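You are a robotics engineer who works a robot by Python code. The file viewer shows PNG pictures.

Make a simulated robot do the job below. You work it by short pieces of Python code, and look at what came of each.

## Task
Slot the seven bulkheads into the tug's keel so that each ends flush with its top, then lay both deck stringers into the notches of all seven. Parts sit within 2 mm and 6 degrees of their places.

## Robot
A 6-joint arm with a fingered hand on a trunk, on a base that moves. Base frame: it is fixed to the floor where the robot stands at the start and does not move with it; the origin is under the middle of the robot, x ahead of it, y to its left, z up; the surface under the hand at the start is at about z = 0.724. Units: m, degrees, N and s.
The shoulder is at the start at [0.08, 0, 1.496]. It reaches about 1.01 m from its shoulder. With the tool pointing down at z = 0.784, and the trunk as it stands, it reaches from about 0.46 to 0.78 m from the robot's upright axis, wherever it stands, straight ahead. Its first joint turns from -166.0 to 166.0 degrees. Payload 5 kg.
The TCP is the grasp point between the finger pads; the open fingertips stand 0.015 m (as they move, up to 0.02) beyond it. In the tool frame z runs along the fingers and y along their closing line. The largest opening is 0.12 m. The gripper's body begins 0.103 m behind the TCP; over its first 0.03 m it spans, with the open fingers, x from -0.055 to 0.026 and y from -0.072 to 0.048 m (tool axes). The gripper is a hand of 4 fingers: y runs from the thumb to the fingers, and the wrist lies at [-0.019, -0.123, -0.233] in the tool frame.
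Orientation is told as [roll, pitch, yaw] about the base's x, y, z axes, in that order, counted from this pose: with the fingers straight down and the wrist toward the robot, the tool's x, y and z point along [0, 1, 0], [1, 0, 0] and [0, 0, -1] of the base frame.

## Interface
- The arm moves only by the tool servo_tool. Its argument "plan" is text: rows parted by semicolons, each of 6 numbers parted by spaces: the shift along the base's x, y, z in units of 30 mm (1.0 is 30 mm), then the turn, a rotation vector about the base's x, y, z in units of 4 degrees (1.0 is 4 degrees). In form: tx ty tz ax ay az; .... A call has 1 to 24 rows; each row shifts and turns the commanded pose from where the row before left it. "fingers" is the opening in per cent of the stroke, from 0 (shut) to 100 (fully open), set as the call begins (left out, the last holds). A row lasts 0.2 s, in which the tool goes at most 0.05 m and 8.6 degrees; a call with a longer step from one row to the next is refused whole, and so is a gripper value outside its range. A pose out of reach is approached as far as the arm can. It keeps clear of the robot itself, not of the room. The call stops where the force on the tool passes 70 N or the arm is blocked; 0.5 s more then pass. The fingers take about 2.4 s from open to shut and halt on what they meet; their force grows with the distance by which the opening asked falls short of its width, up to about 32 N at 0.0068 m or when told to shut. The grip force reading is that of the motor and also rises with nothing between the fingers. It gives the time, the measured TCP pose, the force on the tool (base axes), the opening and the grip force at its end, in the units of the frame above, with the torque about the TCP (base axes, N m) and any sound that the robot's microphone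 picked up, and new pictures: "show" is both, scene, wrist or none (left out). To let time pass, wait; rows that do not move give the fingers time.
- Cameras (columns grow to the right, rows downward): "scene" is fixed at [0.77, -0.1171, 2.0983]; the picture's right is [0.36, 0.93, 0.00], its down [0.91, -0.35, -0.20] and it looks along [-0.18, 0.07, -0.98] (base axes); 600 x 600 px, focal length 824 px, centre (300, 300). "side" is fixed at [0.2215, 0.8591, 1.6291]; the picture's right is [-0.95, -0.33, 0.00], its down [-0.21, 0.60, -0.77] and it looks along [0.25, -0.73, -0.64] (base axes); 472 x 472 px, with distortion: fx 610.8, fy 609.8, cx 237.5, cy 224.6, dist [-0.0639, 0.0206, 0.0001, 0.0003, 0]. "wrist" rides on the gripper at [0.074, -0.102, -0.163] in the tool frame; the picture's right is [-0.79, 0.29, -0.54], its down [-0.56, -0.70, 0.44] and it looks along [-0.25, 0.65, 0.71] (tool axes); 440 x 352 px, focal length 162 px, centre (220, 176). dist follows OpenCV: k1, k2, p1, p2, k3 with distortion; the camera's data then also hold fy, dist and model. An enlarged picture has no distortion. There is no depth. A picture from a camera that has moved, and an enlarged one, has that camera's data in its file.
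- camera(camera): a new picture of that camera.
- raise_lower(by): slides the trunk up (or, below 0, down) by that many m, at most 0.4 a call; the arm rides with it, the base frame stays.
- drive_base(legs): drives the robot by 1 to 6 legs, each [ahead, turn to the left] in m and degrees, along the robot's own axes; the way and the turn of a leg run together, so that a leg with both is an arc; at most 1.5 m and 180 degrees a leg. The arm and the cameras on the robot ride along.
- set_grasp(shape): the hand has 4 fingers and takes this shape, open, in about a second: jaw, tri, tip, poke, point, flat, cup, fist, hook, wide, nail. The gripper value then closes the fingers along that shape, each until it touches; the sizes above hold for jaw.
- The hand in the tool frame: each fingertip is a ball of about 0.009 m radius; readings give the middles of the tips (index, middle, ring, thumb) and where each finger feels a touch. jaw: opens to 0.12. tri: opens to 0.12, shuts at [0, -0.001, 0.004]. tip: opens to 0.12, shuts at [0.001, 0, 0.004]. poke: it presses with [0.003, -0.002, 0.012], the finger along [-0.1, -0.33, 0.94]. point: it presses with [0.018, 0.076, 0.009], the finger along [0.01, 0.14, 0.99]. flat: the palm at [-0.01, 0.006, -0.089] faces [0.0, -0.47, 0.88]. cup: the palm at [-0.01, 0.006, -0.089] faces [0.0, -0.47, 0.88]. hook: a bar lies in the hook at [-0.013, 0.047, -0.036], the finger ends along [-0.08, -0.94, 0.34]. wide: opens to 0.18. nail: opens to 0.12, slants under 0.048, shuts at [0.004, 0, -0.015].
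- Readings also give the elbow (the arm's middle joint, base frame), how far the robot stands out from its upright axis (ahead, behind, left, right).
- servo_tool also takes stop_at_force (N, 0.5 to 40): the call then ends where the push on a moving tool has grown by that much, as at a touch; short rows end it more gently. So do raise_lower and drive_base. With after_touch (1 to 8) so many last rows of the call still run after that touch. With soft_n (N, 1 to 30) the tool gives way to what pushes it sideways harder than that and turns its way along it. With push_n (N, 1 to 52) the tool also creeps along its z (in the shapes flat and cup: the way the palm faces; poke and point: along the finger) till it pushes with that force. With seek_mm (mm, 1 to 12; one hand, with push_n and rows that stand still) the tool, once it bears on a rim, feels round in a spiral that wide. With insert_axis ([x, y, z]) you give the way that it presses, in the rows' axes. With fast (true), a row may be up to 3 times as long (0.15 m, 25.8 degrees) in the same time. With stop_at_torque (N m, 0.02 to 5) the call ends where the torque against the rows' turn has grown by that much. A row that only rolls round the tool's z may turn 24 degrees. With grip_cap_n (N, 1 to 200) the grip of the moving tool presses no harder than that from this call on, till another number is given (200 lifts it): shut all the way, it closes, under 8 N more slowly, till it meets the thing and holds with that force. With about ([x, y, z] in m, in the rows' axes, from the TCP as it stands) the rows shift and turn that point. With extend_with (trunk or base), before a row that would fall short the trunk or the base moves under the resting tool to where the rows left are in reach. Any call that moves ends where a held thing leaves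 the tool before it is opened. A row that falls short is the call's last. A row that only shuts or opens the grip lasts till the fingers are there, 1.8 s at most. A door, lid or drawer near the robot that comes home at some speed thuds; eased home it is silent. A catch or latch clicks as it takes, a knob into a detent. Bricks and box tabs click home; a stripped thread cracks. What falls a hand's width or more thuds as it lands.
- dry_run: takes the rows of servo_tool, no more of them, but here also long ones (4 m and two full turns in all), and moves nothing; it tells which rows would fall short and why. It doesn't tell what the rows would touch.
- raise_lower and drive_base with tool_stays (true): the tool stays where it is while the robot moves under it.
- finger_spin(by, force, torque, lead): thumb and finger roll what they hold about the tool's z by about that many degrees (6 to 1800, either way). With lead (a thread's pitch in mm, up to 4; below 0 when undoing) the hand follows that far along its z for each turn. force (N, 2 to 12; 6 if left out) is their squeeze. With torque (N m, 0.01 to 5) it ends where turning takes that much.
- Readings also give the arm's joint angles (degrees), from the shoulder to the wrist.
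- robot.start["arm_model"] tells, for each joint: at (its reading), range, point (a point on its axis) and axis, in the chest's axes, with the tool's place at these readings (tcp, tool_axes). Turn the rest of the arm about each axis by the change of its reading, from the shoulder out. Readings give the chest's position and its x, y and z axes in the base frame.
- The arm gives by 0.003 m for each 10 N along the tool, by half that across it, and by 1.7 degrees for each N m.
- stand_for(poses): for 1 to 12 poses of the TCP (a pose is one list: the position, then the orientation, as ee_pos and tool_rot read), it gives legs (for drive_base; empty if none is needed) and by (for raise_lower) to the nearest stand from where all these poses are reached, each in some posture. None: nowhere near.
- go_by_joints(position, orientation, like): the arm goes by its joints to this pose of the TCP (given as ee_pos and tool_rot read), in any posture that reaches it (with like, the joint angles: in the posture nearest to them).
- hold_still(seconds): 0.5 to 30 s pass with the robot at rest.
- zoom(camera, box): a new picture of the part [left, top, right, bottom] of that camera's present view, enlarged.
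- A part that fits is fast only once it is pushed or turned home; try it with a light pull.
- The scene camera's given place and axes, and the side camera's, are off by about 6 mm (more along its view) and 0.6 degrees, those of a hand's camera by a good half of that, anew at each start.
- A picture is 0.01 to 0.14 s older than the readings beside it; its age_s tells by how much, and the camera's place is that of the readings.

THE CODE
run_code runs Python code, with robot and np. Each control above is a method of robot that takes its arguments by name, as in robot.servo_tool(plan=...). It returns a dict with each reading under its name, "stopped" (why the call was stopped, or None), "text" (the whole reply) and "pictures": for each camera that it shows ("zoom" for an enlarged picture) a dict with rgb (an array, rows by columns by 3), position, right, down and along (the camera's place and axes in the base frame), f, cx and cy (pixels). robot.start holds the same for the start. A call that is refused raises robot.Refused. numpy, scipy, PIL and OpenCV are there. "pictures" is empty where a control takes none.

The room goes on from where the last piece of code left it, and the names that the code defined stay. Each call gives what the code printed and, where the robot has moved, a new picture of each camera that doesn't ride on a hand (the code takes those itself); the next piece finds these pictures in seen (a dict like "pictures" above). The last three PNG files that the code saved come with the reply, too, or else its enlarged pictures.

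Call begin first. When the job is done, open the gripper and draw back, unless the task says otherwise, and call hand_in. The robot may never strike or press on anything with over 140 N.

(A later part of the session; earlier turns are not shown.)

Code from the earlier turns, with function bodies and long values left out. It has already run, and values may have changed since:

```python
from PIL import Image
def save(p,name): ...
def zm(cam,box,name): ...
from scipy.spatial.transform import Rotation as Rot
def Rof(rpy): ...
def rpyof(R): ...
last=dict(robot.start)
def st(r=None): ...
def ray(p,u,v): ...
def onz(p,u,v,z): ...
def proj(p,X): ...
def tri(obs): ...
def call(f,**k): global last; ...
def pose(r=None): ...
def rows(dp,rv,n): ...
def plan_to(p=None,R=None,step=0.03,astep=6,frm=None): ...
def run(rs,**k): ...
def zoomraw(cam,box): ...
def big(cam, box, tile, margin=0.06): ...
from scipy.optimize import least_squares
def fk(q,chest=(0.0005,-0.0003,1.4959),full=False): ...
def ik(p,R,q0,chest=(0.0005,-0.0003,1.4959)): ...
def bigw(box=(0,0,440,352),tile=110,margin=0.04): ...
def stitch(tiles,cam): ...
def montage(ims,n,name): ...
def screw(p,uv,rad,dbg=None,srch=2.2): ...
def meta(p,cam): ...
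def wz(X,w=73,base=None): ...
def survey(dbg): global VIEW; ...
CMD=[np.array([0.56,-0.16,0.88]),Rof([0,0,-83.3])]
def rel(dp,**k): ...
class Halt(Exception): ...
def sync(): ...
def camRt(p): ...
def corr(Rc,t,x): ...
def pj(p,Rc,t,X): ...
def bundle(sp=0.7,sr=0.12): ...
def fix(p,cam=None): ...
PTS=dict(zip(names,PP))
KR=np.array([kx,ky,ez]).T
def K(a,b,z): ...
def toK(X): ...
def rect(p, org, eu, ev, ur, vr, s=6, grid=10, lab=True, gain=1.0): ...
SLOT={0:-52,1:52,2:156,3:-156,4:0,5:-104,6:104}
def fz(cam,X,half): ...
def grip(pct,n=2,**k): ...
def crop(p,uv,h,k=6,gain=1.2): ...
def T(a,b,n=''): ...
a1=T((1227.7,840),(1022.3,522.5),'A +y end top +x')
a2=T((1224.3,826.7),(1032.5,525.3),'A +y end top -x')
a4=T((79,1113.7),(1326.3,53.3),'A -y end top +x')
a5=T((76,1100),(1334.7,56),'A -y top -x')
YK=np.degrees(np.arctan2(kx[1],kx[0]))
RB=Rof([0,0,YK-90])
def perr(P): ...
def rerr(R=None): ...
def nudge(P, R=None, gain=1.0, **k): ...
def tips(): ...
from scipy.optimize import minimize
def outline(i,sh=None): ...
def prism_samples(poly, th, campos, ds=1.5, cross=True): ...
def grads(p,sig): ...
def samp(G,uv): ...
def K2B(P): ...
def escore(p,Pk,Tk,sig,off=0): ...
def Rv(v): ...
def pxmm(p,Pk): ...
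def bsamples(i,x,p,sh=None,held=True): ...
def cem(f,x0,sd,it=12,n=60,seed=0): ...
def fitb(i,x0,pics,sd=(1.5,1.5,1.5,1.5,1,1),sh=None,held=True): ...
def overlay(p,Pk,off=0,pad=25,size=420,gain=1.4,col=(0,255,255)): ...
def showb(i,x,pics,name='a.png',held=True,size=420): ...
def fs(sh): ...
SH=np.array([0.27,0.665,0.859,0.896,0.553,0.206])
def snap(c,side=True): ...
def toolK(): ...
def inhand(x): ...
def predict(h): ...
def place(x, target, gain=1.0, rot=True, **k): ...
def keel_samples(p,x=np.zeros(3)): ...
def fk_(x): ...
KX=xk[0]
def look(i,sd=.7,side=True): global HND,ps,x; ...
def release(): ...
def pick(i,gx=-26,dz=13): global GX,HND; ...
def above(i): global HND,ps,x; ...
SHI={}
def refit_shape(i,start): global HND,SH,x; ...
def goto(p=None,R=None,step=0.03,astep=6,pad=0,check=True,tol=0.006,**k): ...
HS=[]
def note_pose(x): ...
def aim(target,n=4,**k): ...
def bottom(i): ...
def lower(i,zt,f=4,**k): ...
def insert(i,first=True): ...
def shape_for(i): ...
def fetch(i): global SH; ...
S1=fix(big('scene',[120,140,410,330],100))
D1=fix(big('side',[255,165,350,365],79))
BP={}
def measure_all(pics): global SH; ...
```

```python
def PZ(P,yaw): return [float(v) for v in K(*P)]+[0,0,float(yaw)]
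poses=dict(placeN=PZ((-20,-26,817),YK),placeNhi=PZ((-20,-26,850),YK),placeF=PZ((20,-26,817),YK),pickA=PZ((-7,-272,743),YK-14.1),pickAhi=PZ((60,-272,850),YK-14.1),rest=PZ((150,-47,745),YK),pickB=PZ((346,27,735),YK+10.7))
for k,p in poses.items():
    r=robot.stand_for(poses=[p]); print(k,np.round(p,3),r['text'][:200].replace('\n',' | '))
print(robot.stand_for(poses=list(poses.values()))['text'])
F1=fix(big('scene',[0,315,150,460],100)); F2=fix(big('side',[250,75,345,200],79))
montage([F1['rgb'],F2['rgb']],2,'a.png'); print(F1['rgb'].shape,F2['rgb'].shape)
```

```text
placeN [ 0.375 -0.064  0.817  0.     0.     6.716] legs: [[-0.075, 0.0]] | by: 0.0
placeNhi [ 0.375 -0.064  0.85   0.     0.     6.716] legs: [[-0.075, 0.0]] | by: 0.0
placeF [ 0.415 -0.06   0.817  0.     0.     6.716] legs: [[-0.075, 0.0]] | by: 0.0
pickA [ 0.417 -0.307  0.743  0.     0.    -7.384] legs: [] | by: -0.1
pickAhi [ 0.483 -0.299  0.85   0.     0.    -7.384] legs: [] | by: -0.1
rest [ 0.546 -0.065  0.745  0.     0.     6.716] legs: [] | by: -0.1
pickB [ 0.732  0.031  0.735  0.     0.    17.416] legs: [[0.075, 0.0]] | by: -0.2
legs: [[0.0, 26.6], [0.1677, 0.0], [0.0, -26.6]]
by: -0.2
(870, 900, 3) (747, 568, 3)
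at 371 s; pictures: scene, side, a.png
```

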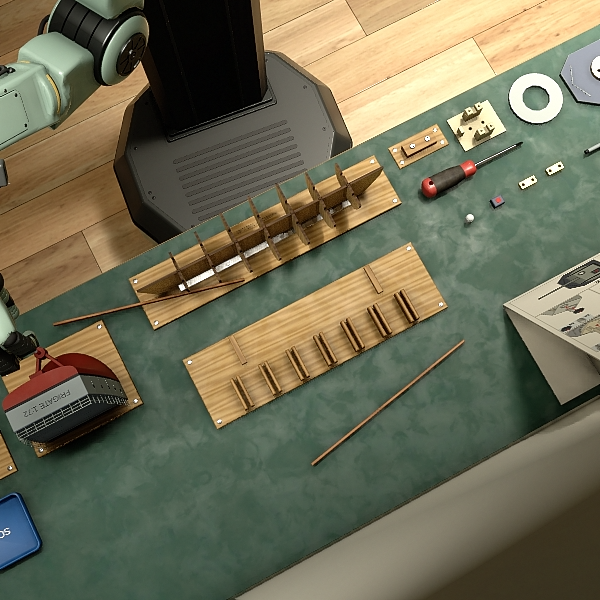

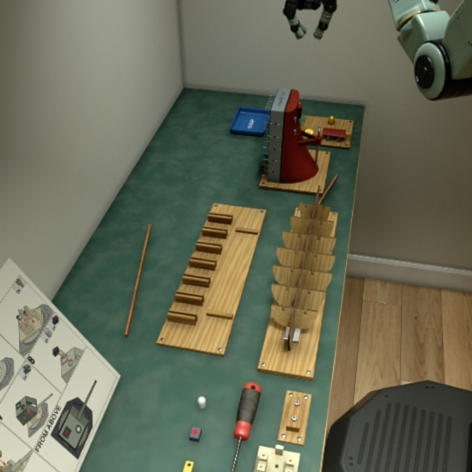

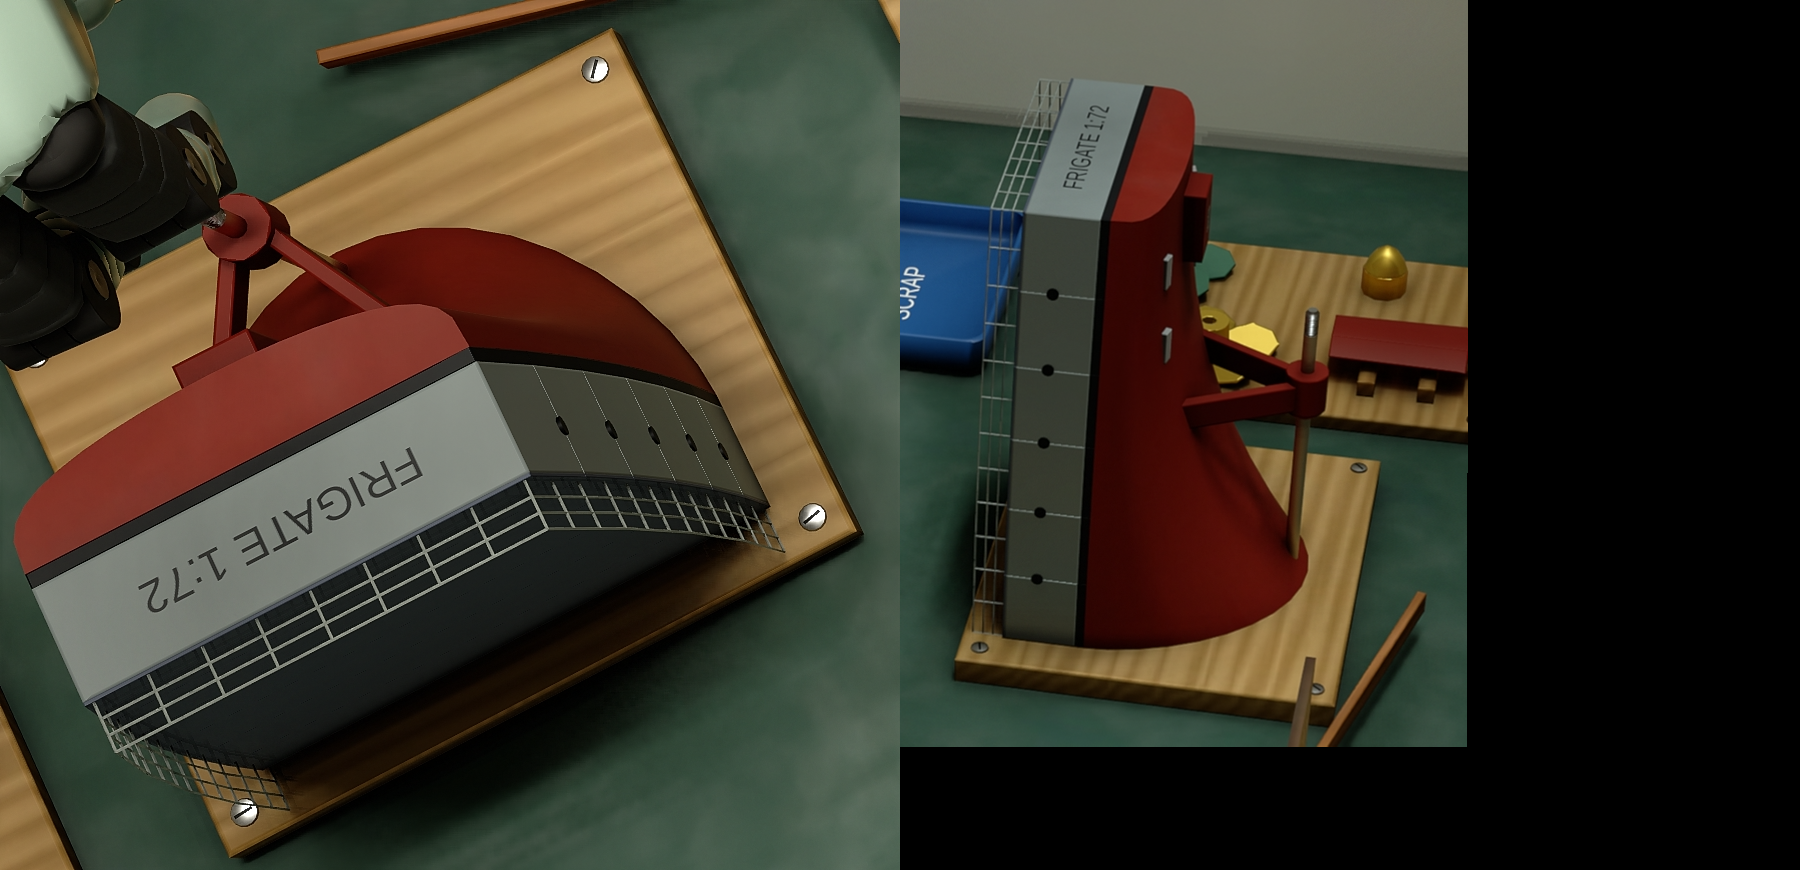

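```python
for n,a,b in (('top grey corner',(530,476),(126,213)),('top black/red',(470,347),(211,221)),('shaft tip',(212,218),(412,311)),('hull foot',(769,507),(104,637)),('foot black',(715,392),(184,647))):
    X,e=tri([(F1,*a),(F2,*b)]); print(n,toK(X).round(0),np.round(e,4))
for bx in (0,-0.075,-0.1):
  for dz in (0.06,0,-0.1,-0.2):
    ch=np.array([bx,0,1.4959+dz]); s='base %.3f trunk %.2f: '%(bx,dz)
    for k,p in poses.items():
        q,e=ik(np.array(p[:3]),Rof(p[3:]),[10,0,0,90,10,-50,-20],ch); el=fk(q,ch,True)[2][3]
        s+='%s q2=%.0f q4=%.0f q6=%.0f%s | '%(k,q[1],q[3],q[5],' X' if e>0.005 else '')
    print(s)
```

```text
top grey corner [ 135. -348.  923.] [0.0004 0.0004]
top black/red [ 101. -347.  924.] [0.0001 0.0001]
shaft tip [  24. -404.  860.] [0.0013 0.0013]
hull foot [ 136. -329.  731.] [0.0003 0.0003]
foot black [ 101. -328.  732.] [0.0004 0.0004]
base 0.000 trunk 0.06: placeN q2=-23 q4=99 q6=-49 | placeNhi q2=-24 q4=106 q6=-54 | placeF q2=-18 q4=96 q6=-48 | pickA q2=7 q4=58 q6=-45 | pickAhi q2=5 q4=79 q6=-58 | rest q2=4 q4=62 q6=-34 | pickB q2=35 q4=12 q6=-6 X | 
base 0.000 trunk 0.00: placeN q2=-25 q4=111 q6=-58 | placeNhi q2=-25 q4=117 q6=-62 | placeF q2=-20 q4=108 q6=-57 | pickA q2=2 q4=75 q6=-55 | pickAhi q2=4 q4=90 q6=-67 | rest q2=-0 q4=78 q6=-44 | pickB q2=40 q4=12 q6=-19 X | 
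base 0.000 trunk -0.10: placeN q2=-25 q4=128 q6=-73 | placeNhi q2=-24 q4=133 q6=-78 | placeF q2=-20 q4=125 q6=-73 | pickA q2=-1 q4=95 q6=-70 | pickAhi q2=6 q4=105 q6=-82 | rest q2=-3 q4=98 q6=-61 | pickB q2=25 q4=59 q6=-49 | 
base 0.000 trunk -0.20: placeN q2=-21 q4=143 q6=-91 | placeNhi q2=-17 q4=147 q6=-98 | placeF q2=-15 q4=139 q6=-91 | pickA q2=1 q4=110 q6=-85 | pickAhi q2=12 q4=116 q6=-97 | rest q2=-1 q4=113 q6=-77 | pickB q2=24 q4=77 q6=-66 | 
base -0.075 trunk 0.06: placeN q2=-14 q4=93 q6=-48 | placeNhi q2=-15 q4=100 q6=-53 | placeF q2=-9 q4=89 q6=-47 | pickA q2=15 q4=46 q6=-38 | pickAhi q2=14 q4=68 q6=-52 | rest q2=17 q4=44 q6=-28 | pickB q2=37 q4=12 q6=-2 X | 
base -0.075 trunk 0.00: placeN q2=-15 q4=105 q6=-57 | placeNhi q2=-16 q4=110 q6=-62 | placeF q2=-10 q4=100 q6=-57 | pickA q2=9 q4=66 q6=-49 | pickAhi q2=12 q4=80 q6=-62 | rest q2=11 q4=64 q6=-41 | pickB q2=41 q4=12 q6=-7 X | 
base -0.075 trunk -0.10: placeN q2=-15 q4=121 q6=-73 | placeNhi q2=-14 q4=126 q6=-79 | placeF q2=-10 q4=117 q6=-73 | pickA q2=6 q4=87 q6=-65 | pickAhi q2=13 q4=96 q6=-78 | rest q2=8 q4=86 q6=-59 | pickB q2=48 q4=16 q6=-31 | 
base -0.075 trunk -0.20: placeN q2=-10 q4=135 q6=-91 | placeNhi q2=-7 q4=138 q6=-97 | placeF q2=-5 q4=130 q6=-91 | pickA q2=7 q4=102 q6=-81 | pickAhi q2=18 q4=106 q6=-92 | rest q2=9 q4=101 q6=-75 | pickB q2=37 q4=55 q6=-58 | 
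base -0.100 trunk 0.06: placeN q2=-10 q4=90 q6=-48 | placeNhi q2=-11 q4=97 q6=-53 | placeF q2=-5 q4=85 q6=-47 | pickA q2=19 q4=40 q6=-35 | pickAhi q2=17 q4=63 q6=-50 | rest q2=23 q4=34 q6=-24 | pickB q2=38 q4=12 q6=-2 X | 
base -0.100 trunk 0.00: placeN q2=-12 q4=102 q6=-57 | placeNhi q2=-12 q4=108 q6=-62 | placeF q2=-7 q4=97 q6=-57 | pickA q2=12 q4=62 q6=-47 | pickAhi q2=15 q4=76 q6=-60 | rest q2=15 q4=58 q6=-39 | pickB q2=41 q4=12 q6=-5 X | 
base -0.100 trunk -0.10: placeN q2=-12 q4=118 q6=-73 | placeNhi q2=-11 q4=123 q6=-79 | placeF q2=-6 q4=114 q6=-73 | pickA q2=9 q4=84 q6=-64 | pickAhi q2=16 q4=92 q6=-76 | rest q2=11 q4=81 q6=-57 | pickB q2=49 q4=12 q6=-23 X | 
base -0.100 trunk -0.20: placeN q2=-7 q4=132 q6=-91 | placeNhi q2=-4 q4=135 q6=-97 | placeF q2=-2 q4=126 q6=-90 | pickA q2=10 q4=99 q6=-79 | pickAhi q2=21 q4=103 q6=-90 | rest q2=12 q4=97 q6=-74 | pickB q2=43 q4=45 q6=-53 |
at 371 s; pictures: none, as the robot has not moved
```

```python
goto([0.60,-0.12,1.14],[0,0,0])
r=call(robot.drive_base,legs=[[-0.10,0.0]]); st(); print(r['robot x, y, heading'],r['chest position'])
r=call(robot.raise_lower,by=-0.19); st(); print(r['robot x, y, heading'],r['chest position'],r['joint angles'],r['elbow']); sync()
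goto(K(100,-60,900),[0,0,YK],pad=2)
def locate(verbose=True):
    # true hand pose from the screws seen by the wrist camera
    base=fix(robot.camera(camera='wrist')['pictures']['wrist'],'wrist'); ob=[]
    for k,X in PTS.items():
        p=wz(X,75,base)
        if p is None: continue
        p=fix(p); z=(X-p['position'])@p['along']; c=screw(p,proj(p,X),0.0037*p['f']/z,srch=4.0)
        if c is not None: ob.append((p,X,c,k))
    ee=np.array(last['ee_pos'])
    def res(v):
        dR=Rv(v[3:]); return np.r_[np.concatenate([pj(p,dR@camRt(p)[0],ee+dR@(p['position']-ee)+v[:3]/1000,X)-c for p,X,c,k in ob])/0.2,v[:3]/5,v[3:]/0.5]
    s=least_squares(res,np.zeros(6),loss='soft_l1')
    if verbose: print([o[3] for o in ob],'true-read',s.x.round(2),'rms px',(s.fun[:-6].std()*.2).round(2))
    return s.x
v=locate(); goto(K(60,-150,900),[0,0,YK-10],pad=2); v=locate(); goto(K(100,0,900),[0,0,YK],pad=2); v=locate()
```

```text
t 375.3 pos [0.4963, -0.1202, 1.1386] rot [-0.6, 0.2, -0.4] F [0.4, 0.7, -0.9] M [0.04, -0.02, 0.03] w 0.0177 gf 0.1 stop None
[-0.1054, 0.0003, 0.0] [-0.1041, -0.0008, 1.5358]
t 378.1 pos [0.4993, -0.1204, 0.9491] rot [-0.5, 0.2, -0.4] F [0.0, 0.1, -0.3] M [0.03, 0.01, 0.0] w 0.0177 gf 0.0 stop None
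[-0.1053, 0.0003, 0.0] [-0.1027, 0.0013, 1.3451] [18.9, 16.9, 0.0, 118.5, 10.7, -99.9, -13.5] [0.1262, -0.0532, 0.9702]
['C', 'E', 'F', 'H', 'I', 'J'] true-read [ 1.87  0.02  0.23 -0.07  0.03 -0.03] rms px 0.07
['C', 'D', 'F', 'H', 'I'] true-read [ 1.03  0.44 -0.59 -0.01  0.04 -0.02] rms px 0.04
['E', 'F', 'H', 'J'] true-read [-1.46  0.18 -0.67  0.    0.12 -0.02] rms px 0.04
at 382 s; pictures: scene, side, 902_zoom.png, 903_zoom.png, 904_zoom.png
```

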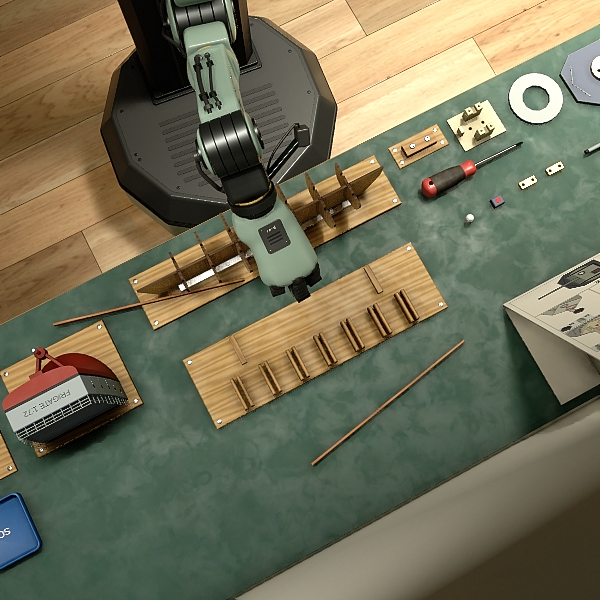

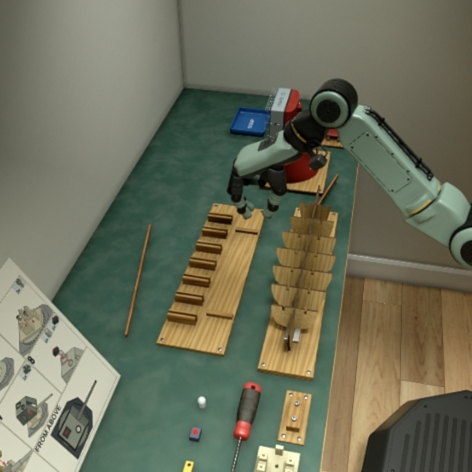

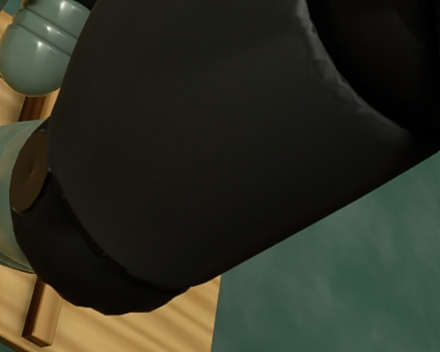

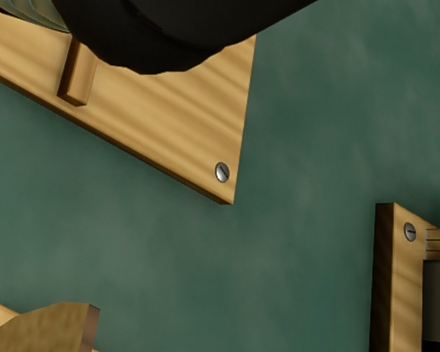

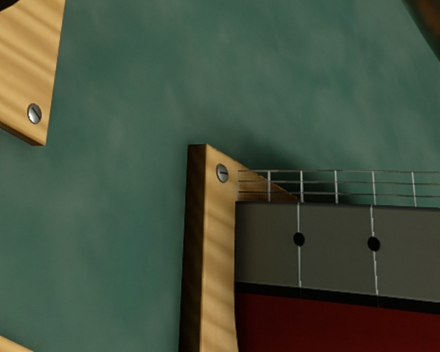

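```python
A0=(a1+a2)/2; A1=(a4+a5)/2; dA=(A0-A1)/np.linalg.norm(A0-A1); yawA=np.degrees(np.arctan2(-dA[0],dA[1])); cA=(A0+A1)/2
gA=cA-40*dA; print(cA,yawA,gA)
RA=Rof([0,0,YK+yawA]); grip(14,3)
goto(K(20,-240,880),RA,step=0.025); goto(K(gA[0],gA[1],850),step=0.015,pad=1)
r=nudge((gA[0],gA[1],765),RA,step=0.004,stop_at_force=4,pad=2); st(); print(perr((gA[0],gA[1],765)),rerr(RA),tips())
save(fix(wz(K(gA[0],gA[1],750),120)),'a.png'); save(fz('scene',K(gA[0]+20,gA[1]-20,780),60),'b.png'); save(fz('side',K(gA[0]+20,gA[1],800),55),'c.png')
```

```text
[   4.99777046 -225.12632011  740.47981625] -14.089464971429349 [  -4.73969572 -263.92298835  740.49672721]
t 391.9 pos [0.4196, -0.2971, 0.7658] rot [0.2, 0.2, -7.5] F [0.4, 0.3, 0.4] M [0.01, 0.01, -0.03] w 0.0172 gf 0.1 stop None
[1.6 1.6 0.8] [ 0.24  0.15 -0.13] [[11.6, 16.5, 5.3], [-10.9, 17.4, 4.6], [-33.7, -8.5, -65.8], [-0.5, -19.5, 2.9]]
at 392 s; pictures: scene, side, a.png, b.png, c.png
```

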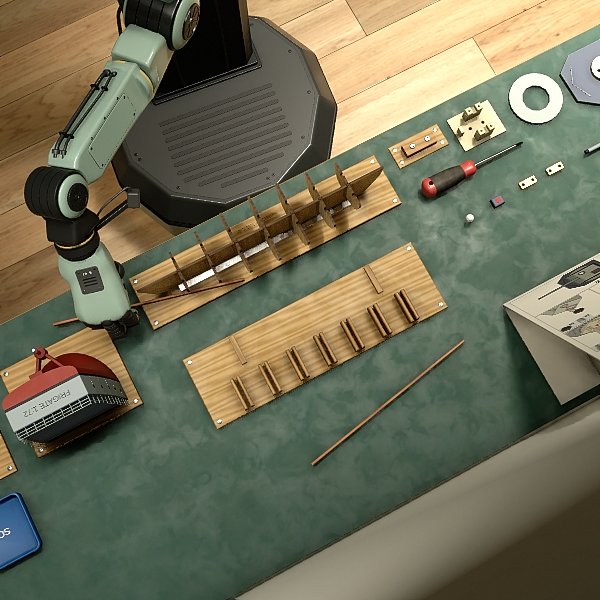

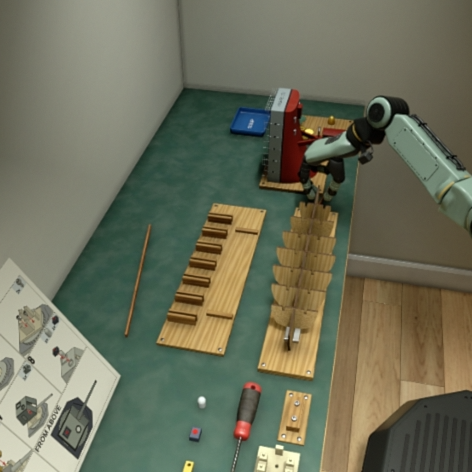

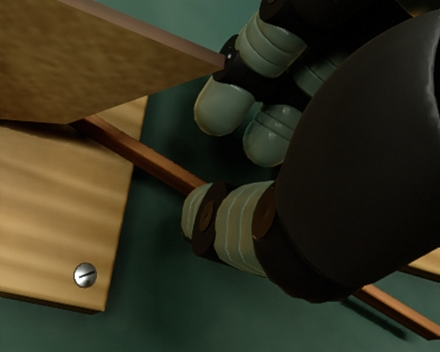

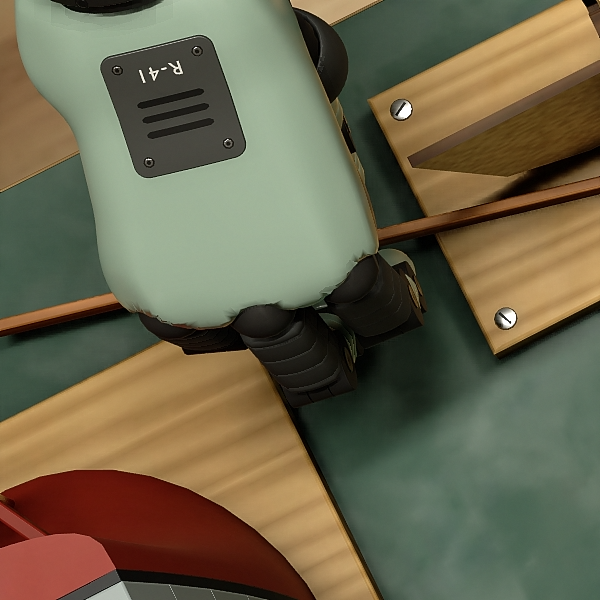

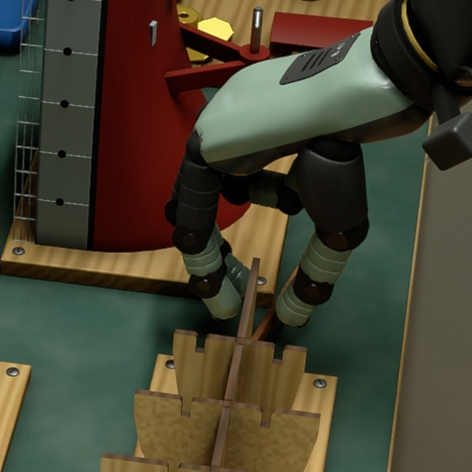

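```python
SW,SHH,SL=3.85,8.9,330.2
def ssamples(x,p,excl=None,ds=2.5):
    R=Rv(x[3:6]); cp=(toK(p['position'])-x[:3])@R; P=[];Tn=[]; h=np.array([SW,SL,SHH])/2
    for ax in range(3):
        o=[a for a in range(3) if a!=ax]
        for s1 in(-1,1):
            for s2 in(-1,1):
                if s1*cp[o[0]]>h[o[0]] or s2*cp[o[1]]>h[o[1]]:
                    t=np.linspace(-h[ax]+.5,h[ax]-.5,int(SL/ds) if ax==1 else 14); Q=np.zeros((len(t),3)); Q[:,ax]=t; Q[:,o[0]]=s1*h[o[0]]; Q[:,o[1]]=s2*h[o[1]]
                    P.append(Q); T_=np.zeros_like(Q); T_[:,ax]=1; Tn.append(T_)
    P=np.concatenate(P);Tn=np.concatenate(Tn)
    if excl is not None:
        lo,hi={'wrist':(-60,12),'scene':(-55,30),'side':(-110,15)}[p['cam']]; m=(P[:,1]<excl+lo)|(P[:,1]>excl+hi); P,Tn=P[m],Tn[m]
    uv=proj(p,K2B(P@R.T+x[:3])); H,W=p['rgb'].shape[:2]; m=(uv[:,0]>8)&(uv[:,1]>8)&(uv[:,0]<W-8)&(uv[:,1]<H-8)&((K2B(P@R.T+x[:3])-p['position'])@p['along']>0.02)
    return P[m],Tn[m]
def spose(x):
    # x: centre, then pitch (about x), roll (about its length), yaw
    return Rv([0,0,x[5]])@Rv([x[3],0,0])@Rv([0,x[4],0])
def s2r(x): return np.r_[x[:3],Rot.from_matrix(spose(x)).as_rotvec(degrees=True),x[6:9]]
def r2s(c,R):
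    a=Rot.from_matrix(R).as_euler('ZXY',degrees=True); return np.r_[c,a[1],a[2],a[0],0,0,0]
def fits(x0,pics,sd=(1,1,1,.3,4,.3),excl=None,seed=0,levels=((0.8,1),(0.4,0.35),(0.2,0.12))):
    x=np.r_[x0[:6],0,0,0].astype(float)
    for smm,k in levels:
        SS=[(p,*ssamples(s2r(x),p,excl),max(0.7,round(smm*pxmm(p,x[:3]),1))) for p in pics]; SS=[s for s in SS if len(s[1])]
        def f(x):
            R=spose(x); s=0
            for p,P,Tn,sg in SS: s-=escore(p,P@R.T+x[:3],Tn@R.T,sg,x[6:9] if p['cam']=='wrist' else 0)
            return s+3*np.sum((x[6:9]/0.9)**2)
        x=cem(f,x,np.r_[sd,.8,.8,.8]*k,it=14,n=70,seed=seed)
    x=minimize(f,x,method='Powell',options=dict(xtol=1e-2,ftol=1e-5)).x
    return x,-f(x)
def ssnap(x,wrist=True):
    R=spose(x); c=x[:3]; e=R[:,1]
    ps=[fz('scene',K(*(c+e*s)),50) for s in(115,-115)]+[fz('side',K(*(c+e*s)),40) for s in(115,-115)]
    if wrist:
        t=toolK()[0]; sg=(t-c)@e
        for s in (sg+45,sg+120):
            if s<165:
                p=wz(K(*(c+e*s)),90)
                if p is not None: ps.append(fix(p))
    return ps
def shows(x,pics,name='a.png',excl=None,size=300):
    R=spose(x); ims=[]
    for p in pics:
        P,_=ssamples(s2r(x),p,excl,ds=2)
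        if not len(P): continue
        if p['cam']!='wrist':
            e=np.abs(P[:,1]); P=P[e>e.max()-14]
        else:
            P=P[np.abs(P[:,1]-np.median(P[:,1]))<20]
            if not len(P): continue
        ims.append(overlay(p,P@R.T+x[:3],x[6:9] if p['cam']=='wrist' else 0,pad=14,size=size))
    montage(ims,6 if len(ims)>4 else 4,name)
P=(gA[0]+0.5,gA[1],743)
nudge((P[0],P[1],755),RA,gain=1.0,step=0.003,stop_at_force=3,pad=2)
r=goto(CMD[0]+[0,0,-0.012],step=0.002,stop_at_force=2.5,pad=2,check=False); st(); print(perr(P),rerr(RA))
xs0=np.r_[cA[0],cA[1],cA[2]-4.45,0,0,yawA,0,0,0]
ps=ssnap(xs0); xs,s=fits(xs0,ps,sd=(.3,.3,.3,.05,1,.05),excl=-40); print(xs.round(2),s); shows(xs,ps,excl=-40,size=250)
v=locate()
```

```text
t 395.3 pos [0.4193, -0.2981, 0.7421] rot [0.1, -0.3, -7.2] F [-0.1, -0.1, 0.5] M [0.02, 0.02, 0.01] w 0.0172 gf 0.0 stop None
[ 0.7  0.7 -0.9] [ 0.02 -0.32  0.17]
[   4.81 -225.03  735.1    -0.28   -1.2   -13.99    0.32    0.13    0.29] 1869.9293708149469
['D', 'G', 'H'] true-read [ 1.03 -0.43  0.34 -0.05 -0.02  0.08] rms px 0.04
at 395 s; pictures: scene, side, a.png
```

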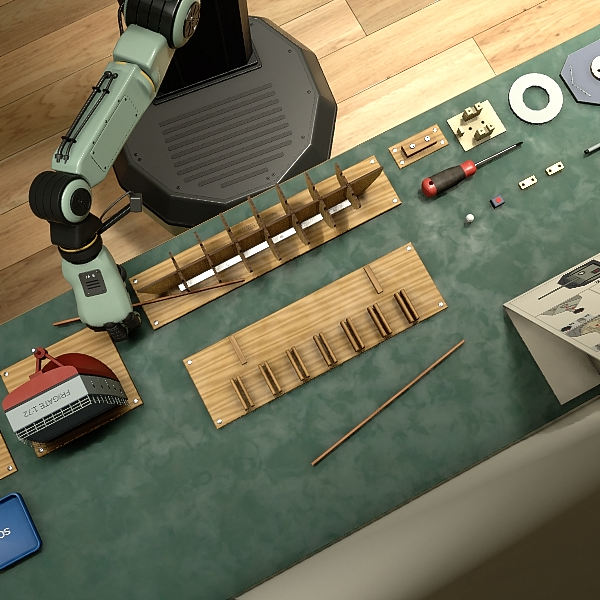

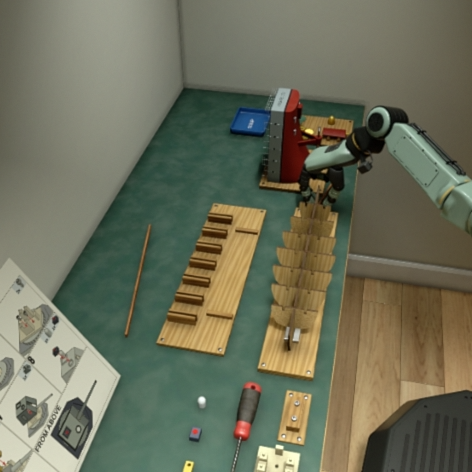

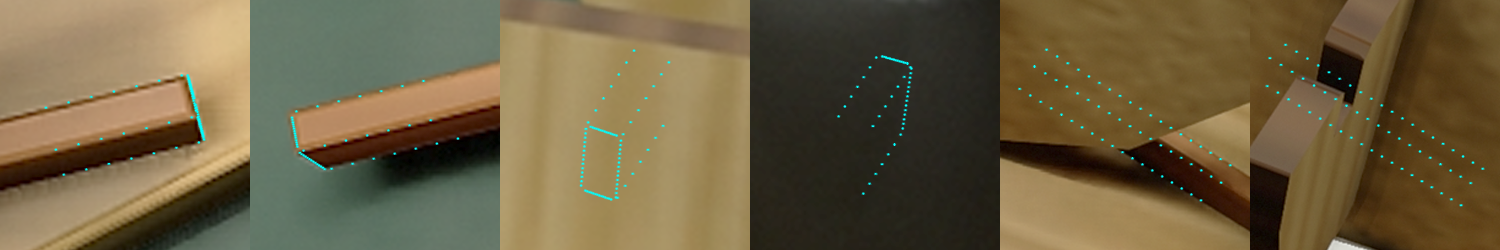

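```python
def truepos():
    v=locate(False); return toK(np.array(last['ee_pos'])+v[:3]/1000)
def centre(P,nrm,tol=0.5,ztol=0.7,n=6):
    for j in range(n):
        e=truepos()-np.array(P); print('err normal %.2f along %.2f z %.2f'%(e@nrm,e@np.cross([0,0,1],nrm),e[2]))
        if abs(e@nrm)<tol and abs(e[2])<ztol: return e
        goto(CMD[0]-KR@e/1000*0.7,check=False,pad=2,stop_at_force=3)
    return e
nA=np.array([dA[1],-dA[0],0])
PA=np.r_[gA[:2]+0.7*nA[:2],742.8]; centre(PA,nA)
r=grip(0,14,grip_cap_n=7); st(); print(tips(),r.get('touch'))
def wsnap(x,ss=(25,),w=90):
    t=toolK()[0]; e=spose(x)[:,1]; sg=(t-x[:3])@e
    return [fix(p) for p in (wz(K(*(x[:3]+e*(sg+s))),w) for s in ss) if p is not None]
ps=[fz('scene',K(*(xs0[:3]+dA*s)),50) for s in(115,-115)]+wsnap(xs0,(15,-80))
xs,s=fits(xs0,ps,sd=(.7,.3,.3,.1,3,.4),excl=-40); print(xs.round(2),s); shows(xs,ps,excl=-40,size=300); save(ps[2],'b.png')
```

```text
err normal 1.37 along 0.65 z -0.34
err normal -0.10 along 2.32 z -1.61
err normal -0.98 along -1.49 z -0.85
err normal -1.15 along -0.70 z 1.93
err normal 0.46 along -1.30 z -1.19
err normal 1.79 along 1.01 z 2.27
t 403.9 pos [0.4193, -0.2984, 0.7414] rot [0.0, -0.4, -7.3] F [-0.1, -0.2, -0.2] M [-0.04, 0.0, 0.0] w 0.0004 gf 6.9 stop None
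[[11.0, 9.1, 5.0], [-12.2, 8.7, 5.2], [-32.7, -5.2, -77.7], [0.3, -10.6, 3.5]] [[0.0103, 0.002, 0.0036], [-0.0117, 0.001, 0.0038], None, [-0.0006, -0.0033, 0.0035]]
[   6.57 -225.65  733.51   -0.23    2.24  -16.14    0.19   -0.93    1.98] 1646.6815427992174
at 404 s; pictures: scene, side, a.png, b.png
```

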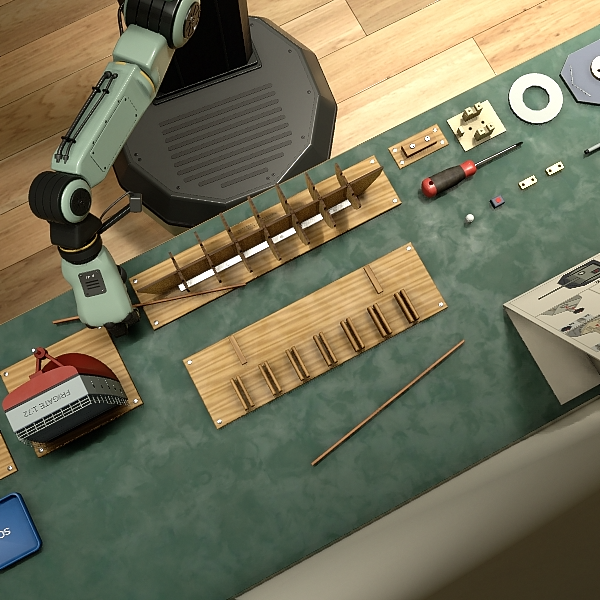

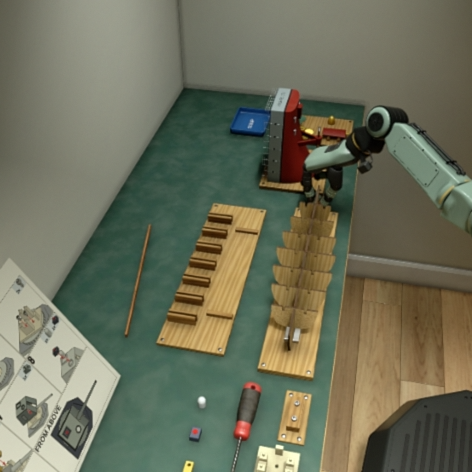

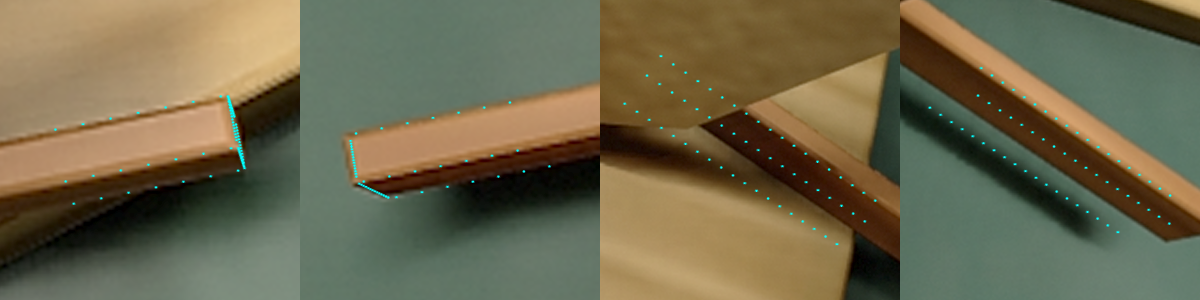

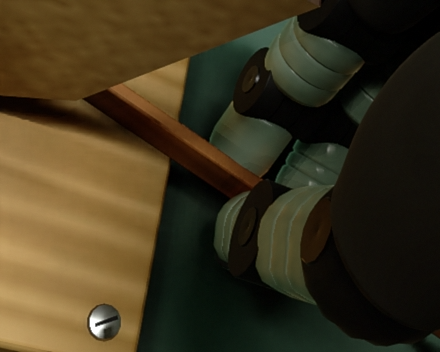

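```python
def mfit(x0,ps,excl,rolls=(-10,0,10,20),sd=(.8,.5,.8,.2,4,.2)):
    out=[]
    for j,r_ in enumerate(rolls):
        xx=np.array(x0,float); xx[4]+=r_; out.append(fits(xx,ps,sd=sd,excl=excl,seed=j))
    out.sort(key=lambda a:-a[1])
    for xx,s in out: print('  ',xx.round(2),int(s))
    return out[0][0]
x0=xs.copy(); x0[2]=736; x0[4]=0; x0[3]=0
xs=mfit(x0,ps,-40); shows(xs,ps,excl=-40,size=300)
```

```text
[   6.27 -225.37  735.46   -0.     11.53  -16.21   -0.98    1.49    0.23] 1923
   [   6.31 -225.37  735.64   -0.03   11.64  -16.2    -1.03    1.35    0.49] 1923
   [   7.16 -225.72  735.28   -0.06    4.4   -16.24   -0.24    1.04    0.22] 1887
   [   6.19 -225.65  735.69    0.05   13.2   -16.21   -1.2     1.26    0.49] 1774
at 404 s; pictures: a.png
```

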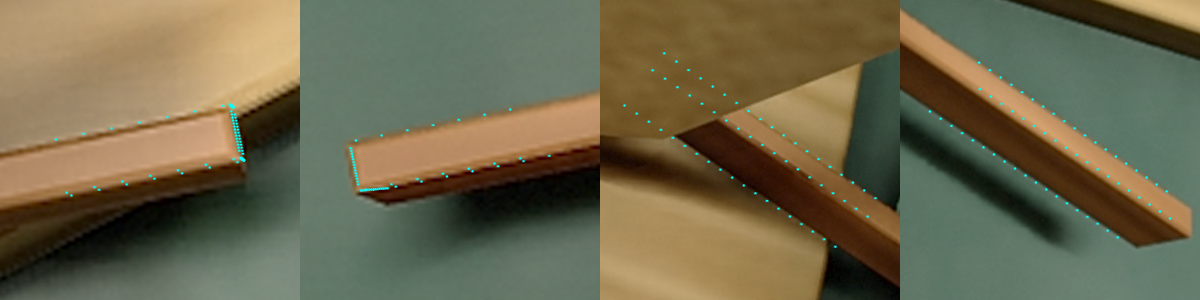

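```python
xs=np.array([7.16,-225.72,735.6,0,4.4,-16.24,0,0,0])
def s_inhand(x):
    R=KR.T@CMD[1]; return (x[:3]-toK(CMD[0]))@R, R.T@spose(x)
def s_pred(h):
    R=KR.T@CMD[1]; return r2s(toK(CMD[0])+R@h[0],R@h[1])
SHD=s_inhand(xs); print(SHD[0].round(1))
r=rel([0,0,0.003],step=0.001,stop_at_force=3,pad=1,check=False); st(); print(r.get('touch'))
r=goto(CMD[0]+KR@np.array([0.014,0,0]),Rv([0,0,-5.5])@CMD[1],step=0.002,astep=0.7,stop_at_force=3,pad=2); st(); print(r.get('touch'))
x0=s_pred(SHD); print(x0.round(2))
e=spose(x0)[:,1]
ps=[fz('scene',K(*(x0[:3]+e*s)),50) for s in(115,-115)]+[fz('side',K(*(x0[:3]+e*115)),40)]+wsnap(x0,(25,-80))
xs=mfit(x0,ps,-40,rolls=(-4,0,4),sd=(1.2,1,1.2,.4,3,.4)); shows(xs,ps,excl=-40,size=280)
```

```text
[40.5  2.8  7.7]
t 405.4 pos [0.4176, -0.2984, 0.7446] rot [0.1, -0.4, -7.4] F [-0.5, -0.1, -0.5] M [0.0, 0.0, 0.02] w 0.0004 gf 7.0 stop None
[[0.011, 0.0012, 0.0041], [-0.0101, 0.0011, 0.003], None, [0.0, -0.0027, 0.0036]]
t 407.6 pos [0.4322, -0.2978, 0.7455] rot [0.3, -0.1, -12.7] F [0.0, -0.2, 0.1] M [-0.02, 0.05, -0.01] w 0.0004 gf 7.0 stop None
[[0.0105, 0.0012, 0.0038], [-0.011, 0.0018, 0.0041], None, [0.0005, -0.0021, 0.0039]]
[  24.8  -227.1   738.6     0.      4.4   -21.74    0.      0.      0.  ]
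   [  23.54 -225.9   739.84   -0.22   10.28  -21.58   -0.02   -0.28    0.41] 2479
   [  23.53 -225.9   739.82   -0.22   10.29  -21.58   -0.03   -0.29    0.39] 2479
   [  23.52 -225.92  739.81   -0.21   10.31  -21.58   -0.04   -0.29    0.38] 2479
at 408 s; pictures: scene, side, a.png
```

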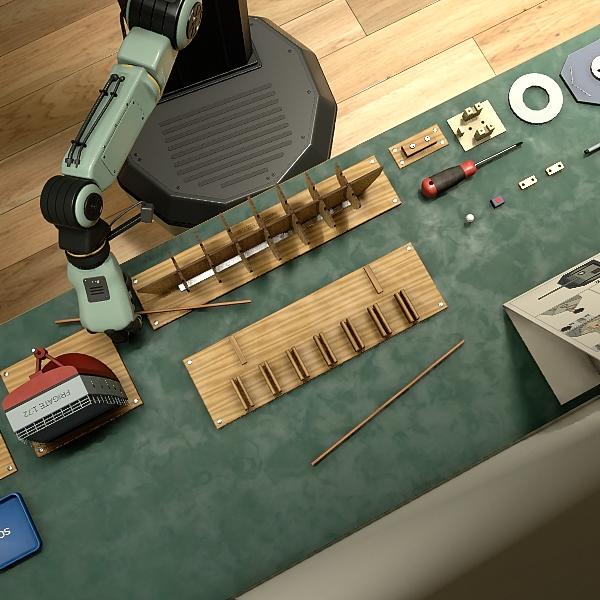

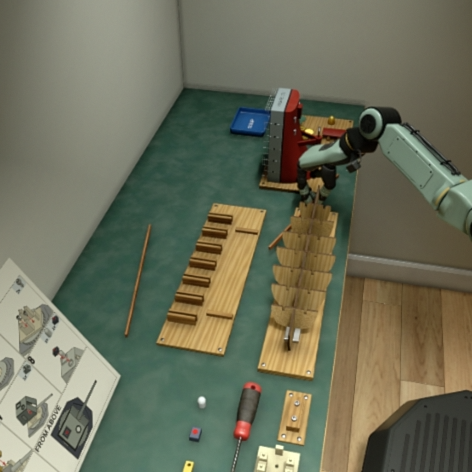

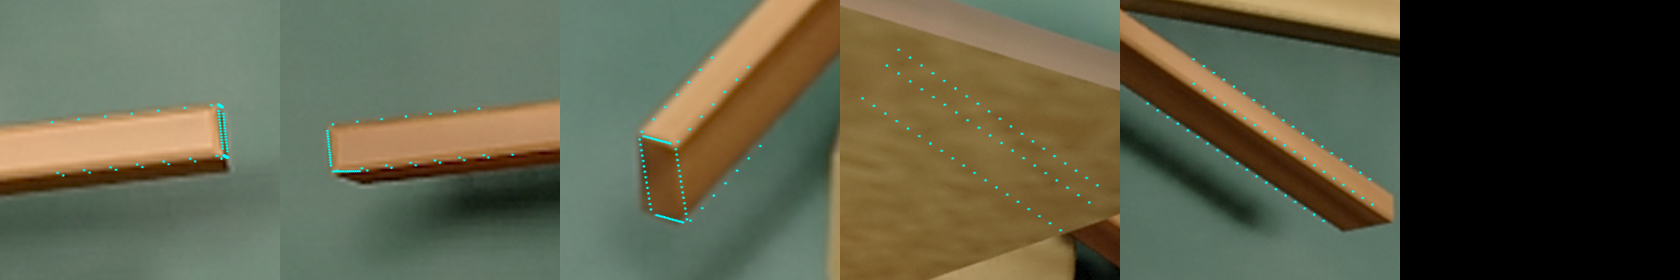

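```python
def escore_w(p,Pk,Tk,sig,off,w):
    uv=proj(p,K2B(Pk-off)); t=proj(p,K2B(Pk-off+Tk*0.5))-uv; L=np.linalg.norm(t,axis=1); t/=L[:,None]+1e-9
    g=samp(grads(p,sig),uv); e=np.linalg.norm(g[:,:3]*t[:,1:2]-g[:,3:]*t[:,0:1],axis=1)
    return np.sum(w*np.log1p((e/0.25)**2))
def fits(x0,pics,sd=(1,1,1,.3,4,.3),excl=None,seed=0,levels=((0.8,1),(0.4,0.35),(0.2,0.12))):
    x=np.r_[x0[:6],0,0,0].astype(float)
    for smm,k in levels:
        SS=[]
        for p in pics:
            P,Tn=ssamples(s2r(x),p,excl)
            if p['cam']=='scene': m=P[:,2]>SHH/2-.01; P,Tn=P[m],Tn[m]     # top face only
            w=np.where((p['cam']=='side')&(Tn[:,1]==0),3.0,1.0)
            if len(P): SS.append((p,P,Tn,max(0.7,round(smm*pxmm(p,x[:3]),1)),w))
        def f(x):
            R=spose(x); s=0
            for p,P,Tn,sg,w in SS: s-=escore_w(p,P@R.T+x[:3],Tn@R.T,sg,x[6:9] if p['cam']=='wrist' else 0,w)
            return s+3*np.sum((x[6:9]/0.9)**2)
        x=cem(f,x,np.r_[sd,.8,.8,.8]*k,it=14,n=70,seed=seed)
    x=minimize(f,x,method='Powell',options=dict(xtol=1e-2,ftol=1e-5)).x
    return x,-f(x)
xs=mfit(xs,ps,-40,rolls=(-6,0),sd=(.6,.6,.6,.1,3,.1)); SHD=s_inhand(xs)
r=goto([CMD[0][0],CMD[0][1],0.842],step=0.004,stop_at_force=3,pad=1); st(); print(r.get('touch'))
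assert not r['stopped']
t=toK(CMD[0]); goto(K(t[0]+25,-60,850),step=0.015); 
def s_aim(h,c,**k):
    R=h[1].T; t=np.array(c)-R@h[0]; return goto(K(*t),KR@R,**k)
s_aim(SHD,(140,0,800),step=0.015,astep=2.5,pad=2); st(); print(last.get('touch'))
x0=s_pred(SHD); ps=ssnap(x0); xs=mfit(x0,ps,-40,rolls=(-4,4),sd=(1.2,1,1.2,.4,3,.4)); shows(xs,ps,excl=-40,size=260)
```

```text
[  23.94 -226.16  739.52   -0.22    4.08  -21.56    0.42   -0.08    0.3 ] 2432
   [  23.95 -226.16  739.56   -0.23    4.08  -21.56    0.41    0.02    0.46] 2432
t 413.1 pos [0.4314, -0.2967, 0.8413] rot [0.2, -0.1, -12.7] F [-0.3, 0.4, 0.7] M [-0.04, 0.01, 0.02] w 0.0004 gf 6.4 stop None
[[0.0113, 0.0014, 0.0043], [-0.0111, 0.0012, 0.0043], None, [0.0005, -0.0033, 0.0039]]
t 418.8 pos [0.535, -0.0621, 0.8054] rot [0.0, -4.2, 8.8] F [0.1, 0.1, 0.0] M [0.0, -0.03, 0.01] w 0.0004 gf 6.7 stop None
[[0.0117, 0.0023, 0.0042], [-0.0109, 0.0007, 0.0037], None, [-0.001, -0.0027, 0.0033]]
   [138.95  -2.26 799.33  -0.41  -0.06   0.     1.4    0.28  -0.66] 3345
   [138.93  -2.25 799.13  -0.33  -0.11  -0.01   0.68   0.31   0.25] 3343
at 419 s; pictures: scene, side, a.png
```

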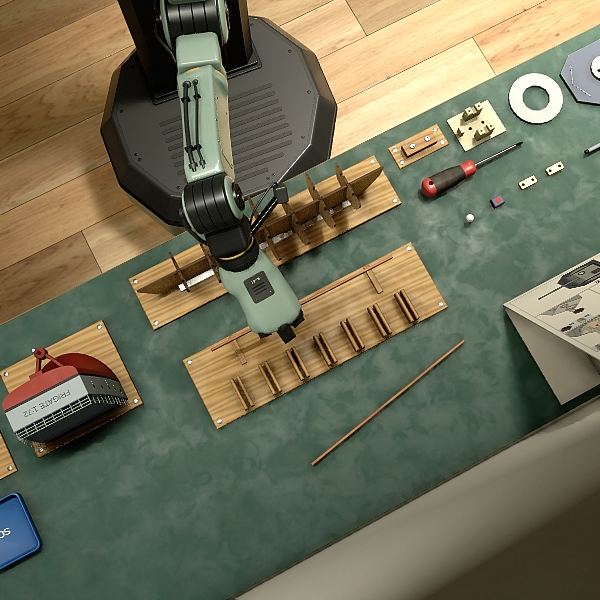

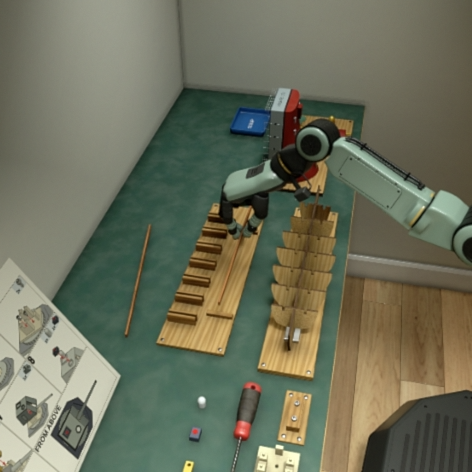

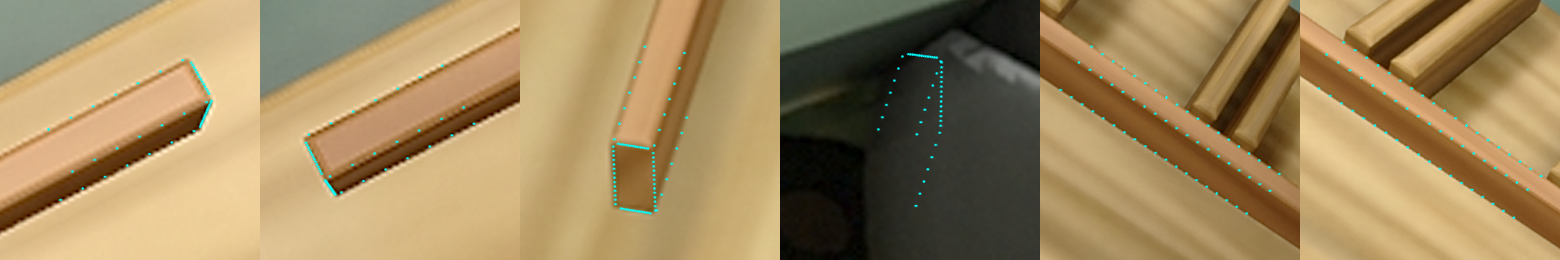

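```python
SL_=[]
def s_note(x):
    h=s_inhand(x); SL_.append(h)
def s_avg(n=4):
    L=SL_[-n:]; w=0.8**np.arange(len(L))[::-1]; w/=w.sum()
    return w@np.array([h[0] for h in L]),Rot.from_matrix([h[1] for h in L]).mean(w).as_matrix()
def s_look(excl,sd=(1,1,1,.3,1.5,.3),note=True):
    global xs,ps
    x0=s_pred(s_avg()); ps=ssnap(x0); xs,s=max((fits(x0,ps,sd=sd,excl=excl,seed=j) for j in range(2)),key=lambda a:a[1])
    if note: s_note(xs)
    print('pose',xs.round(2),int(s),'F',last['force'],(last['stopped'] or '')[:18])
s_note(xs)
s_aim(s_avg(),(140,0,748),step=0.008,pad=2); s_look(-40)
s_aim(s_avg(),(140,0,741),step=0.002,pad=2,stop_at_force=2,check=False); s_look(-40)
s_aim(s_avg(),(140,0,737),step=0.001,pad=2,stop_at_force=2,check=False); s_look(-40,note=False); print(last.get('touch')); shows(xs,ps,excl=-40,size=260)
```

```text
pose [139.85   1.78 749.38   0.18   0.05  -0.09   0.36   0.02   0.46] 3361 F [0.3, 0.7, 0.3] 
pose [141.05   1.31 740.47   0.34  -0.37  -0.12   0.58   0.32  -1.51] 3408 F [-1.1, 0.3, 0.4] 
STOPPED stopped in row 4: the force on the tool changed by as much as was asked; the commanded pose now lies on the row's line, as far along as the tool got
pose [140.7    0.52 739.61   0.23  -0.42  -0.21   0.25   0.03  -0.51] 3335 F [0.4, -0.2, 0.6] stopped in row 4: 
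[[0.0116, 0.001, 0.0041], [-0.0105, 0.0011, 0.0037], None, [-0.0004, -0.0034, 0.0035]]
at 423 s; pictures: scene, side, a.png
```

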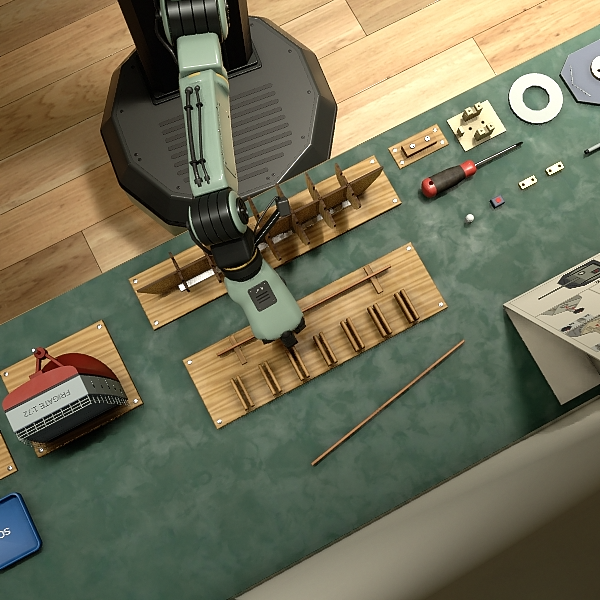

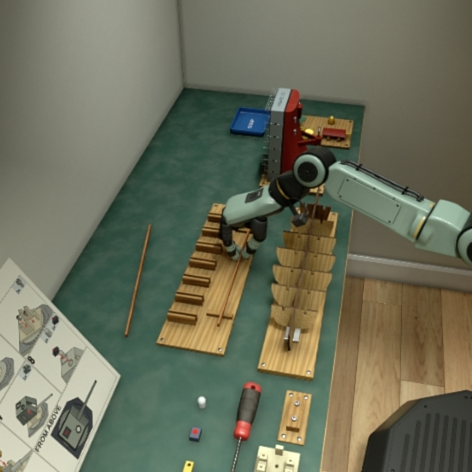

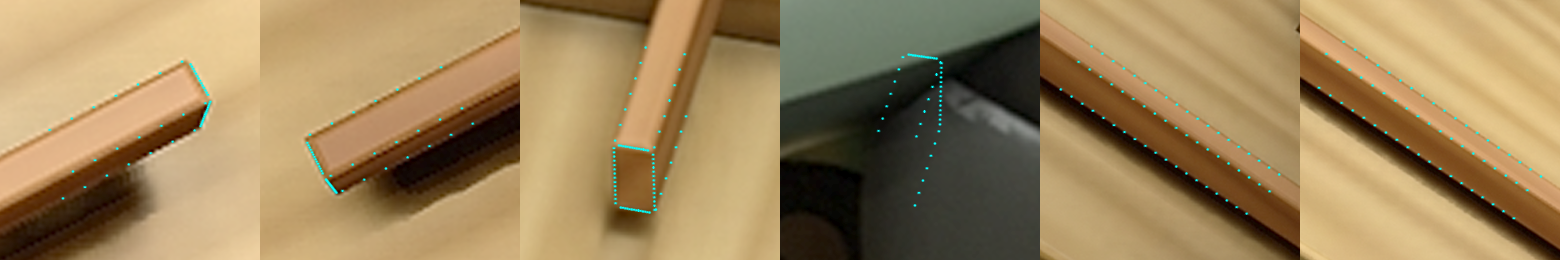

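```python
r=grip(9,6); st(); print(tips(),r.get('touch'))
x0=xs.copy(); ps=ssnap(x0); xs,s=fits(x0,ps,sd=(.6,.4,.6,.2,2,.2),excl=-40); print(xs.round(2),s); shows(xs,ps,excl=-40,size=260)
print(truepos().round(1),toK(CMD[0]).round(1))
```

```text
t 425.5 pos [0.5365, -0.0587, 0.7462] rot [0.5, -4.4, 8.8] F [0.5, -0.2, 1.4] M [-0.03, 0.01, 0.02] w 0.0109 gf 0.0 stop None
[[11.2, 14.6, 5.3], [-11.3, 14.7, 4.6], [-32.9, -9.5, -66.1], [-0.9, -16.5, 2.3]] None
[140.85   0.58 739.4    0.3   -0.54  -0.15   0.13  -0.1   -0.58] 3323.664326781465
[141.8 -39.6 745.2] [140.4 -40.  746.5]
at 426 s; pictures: scene, side, a.png
```

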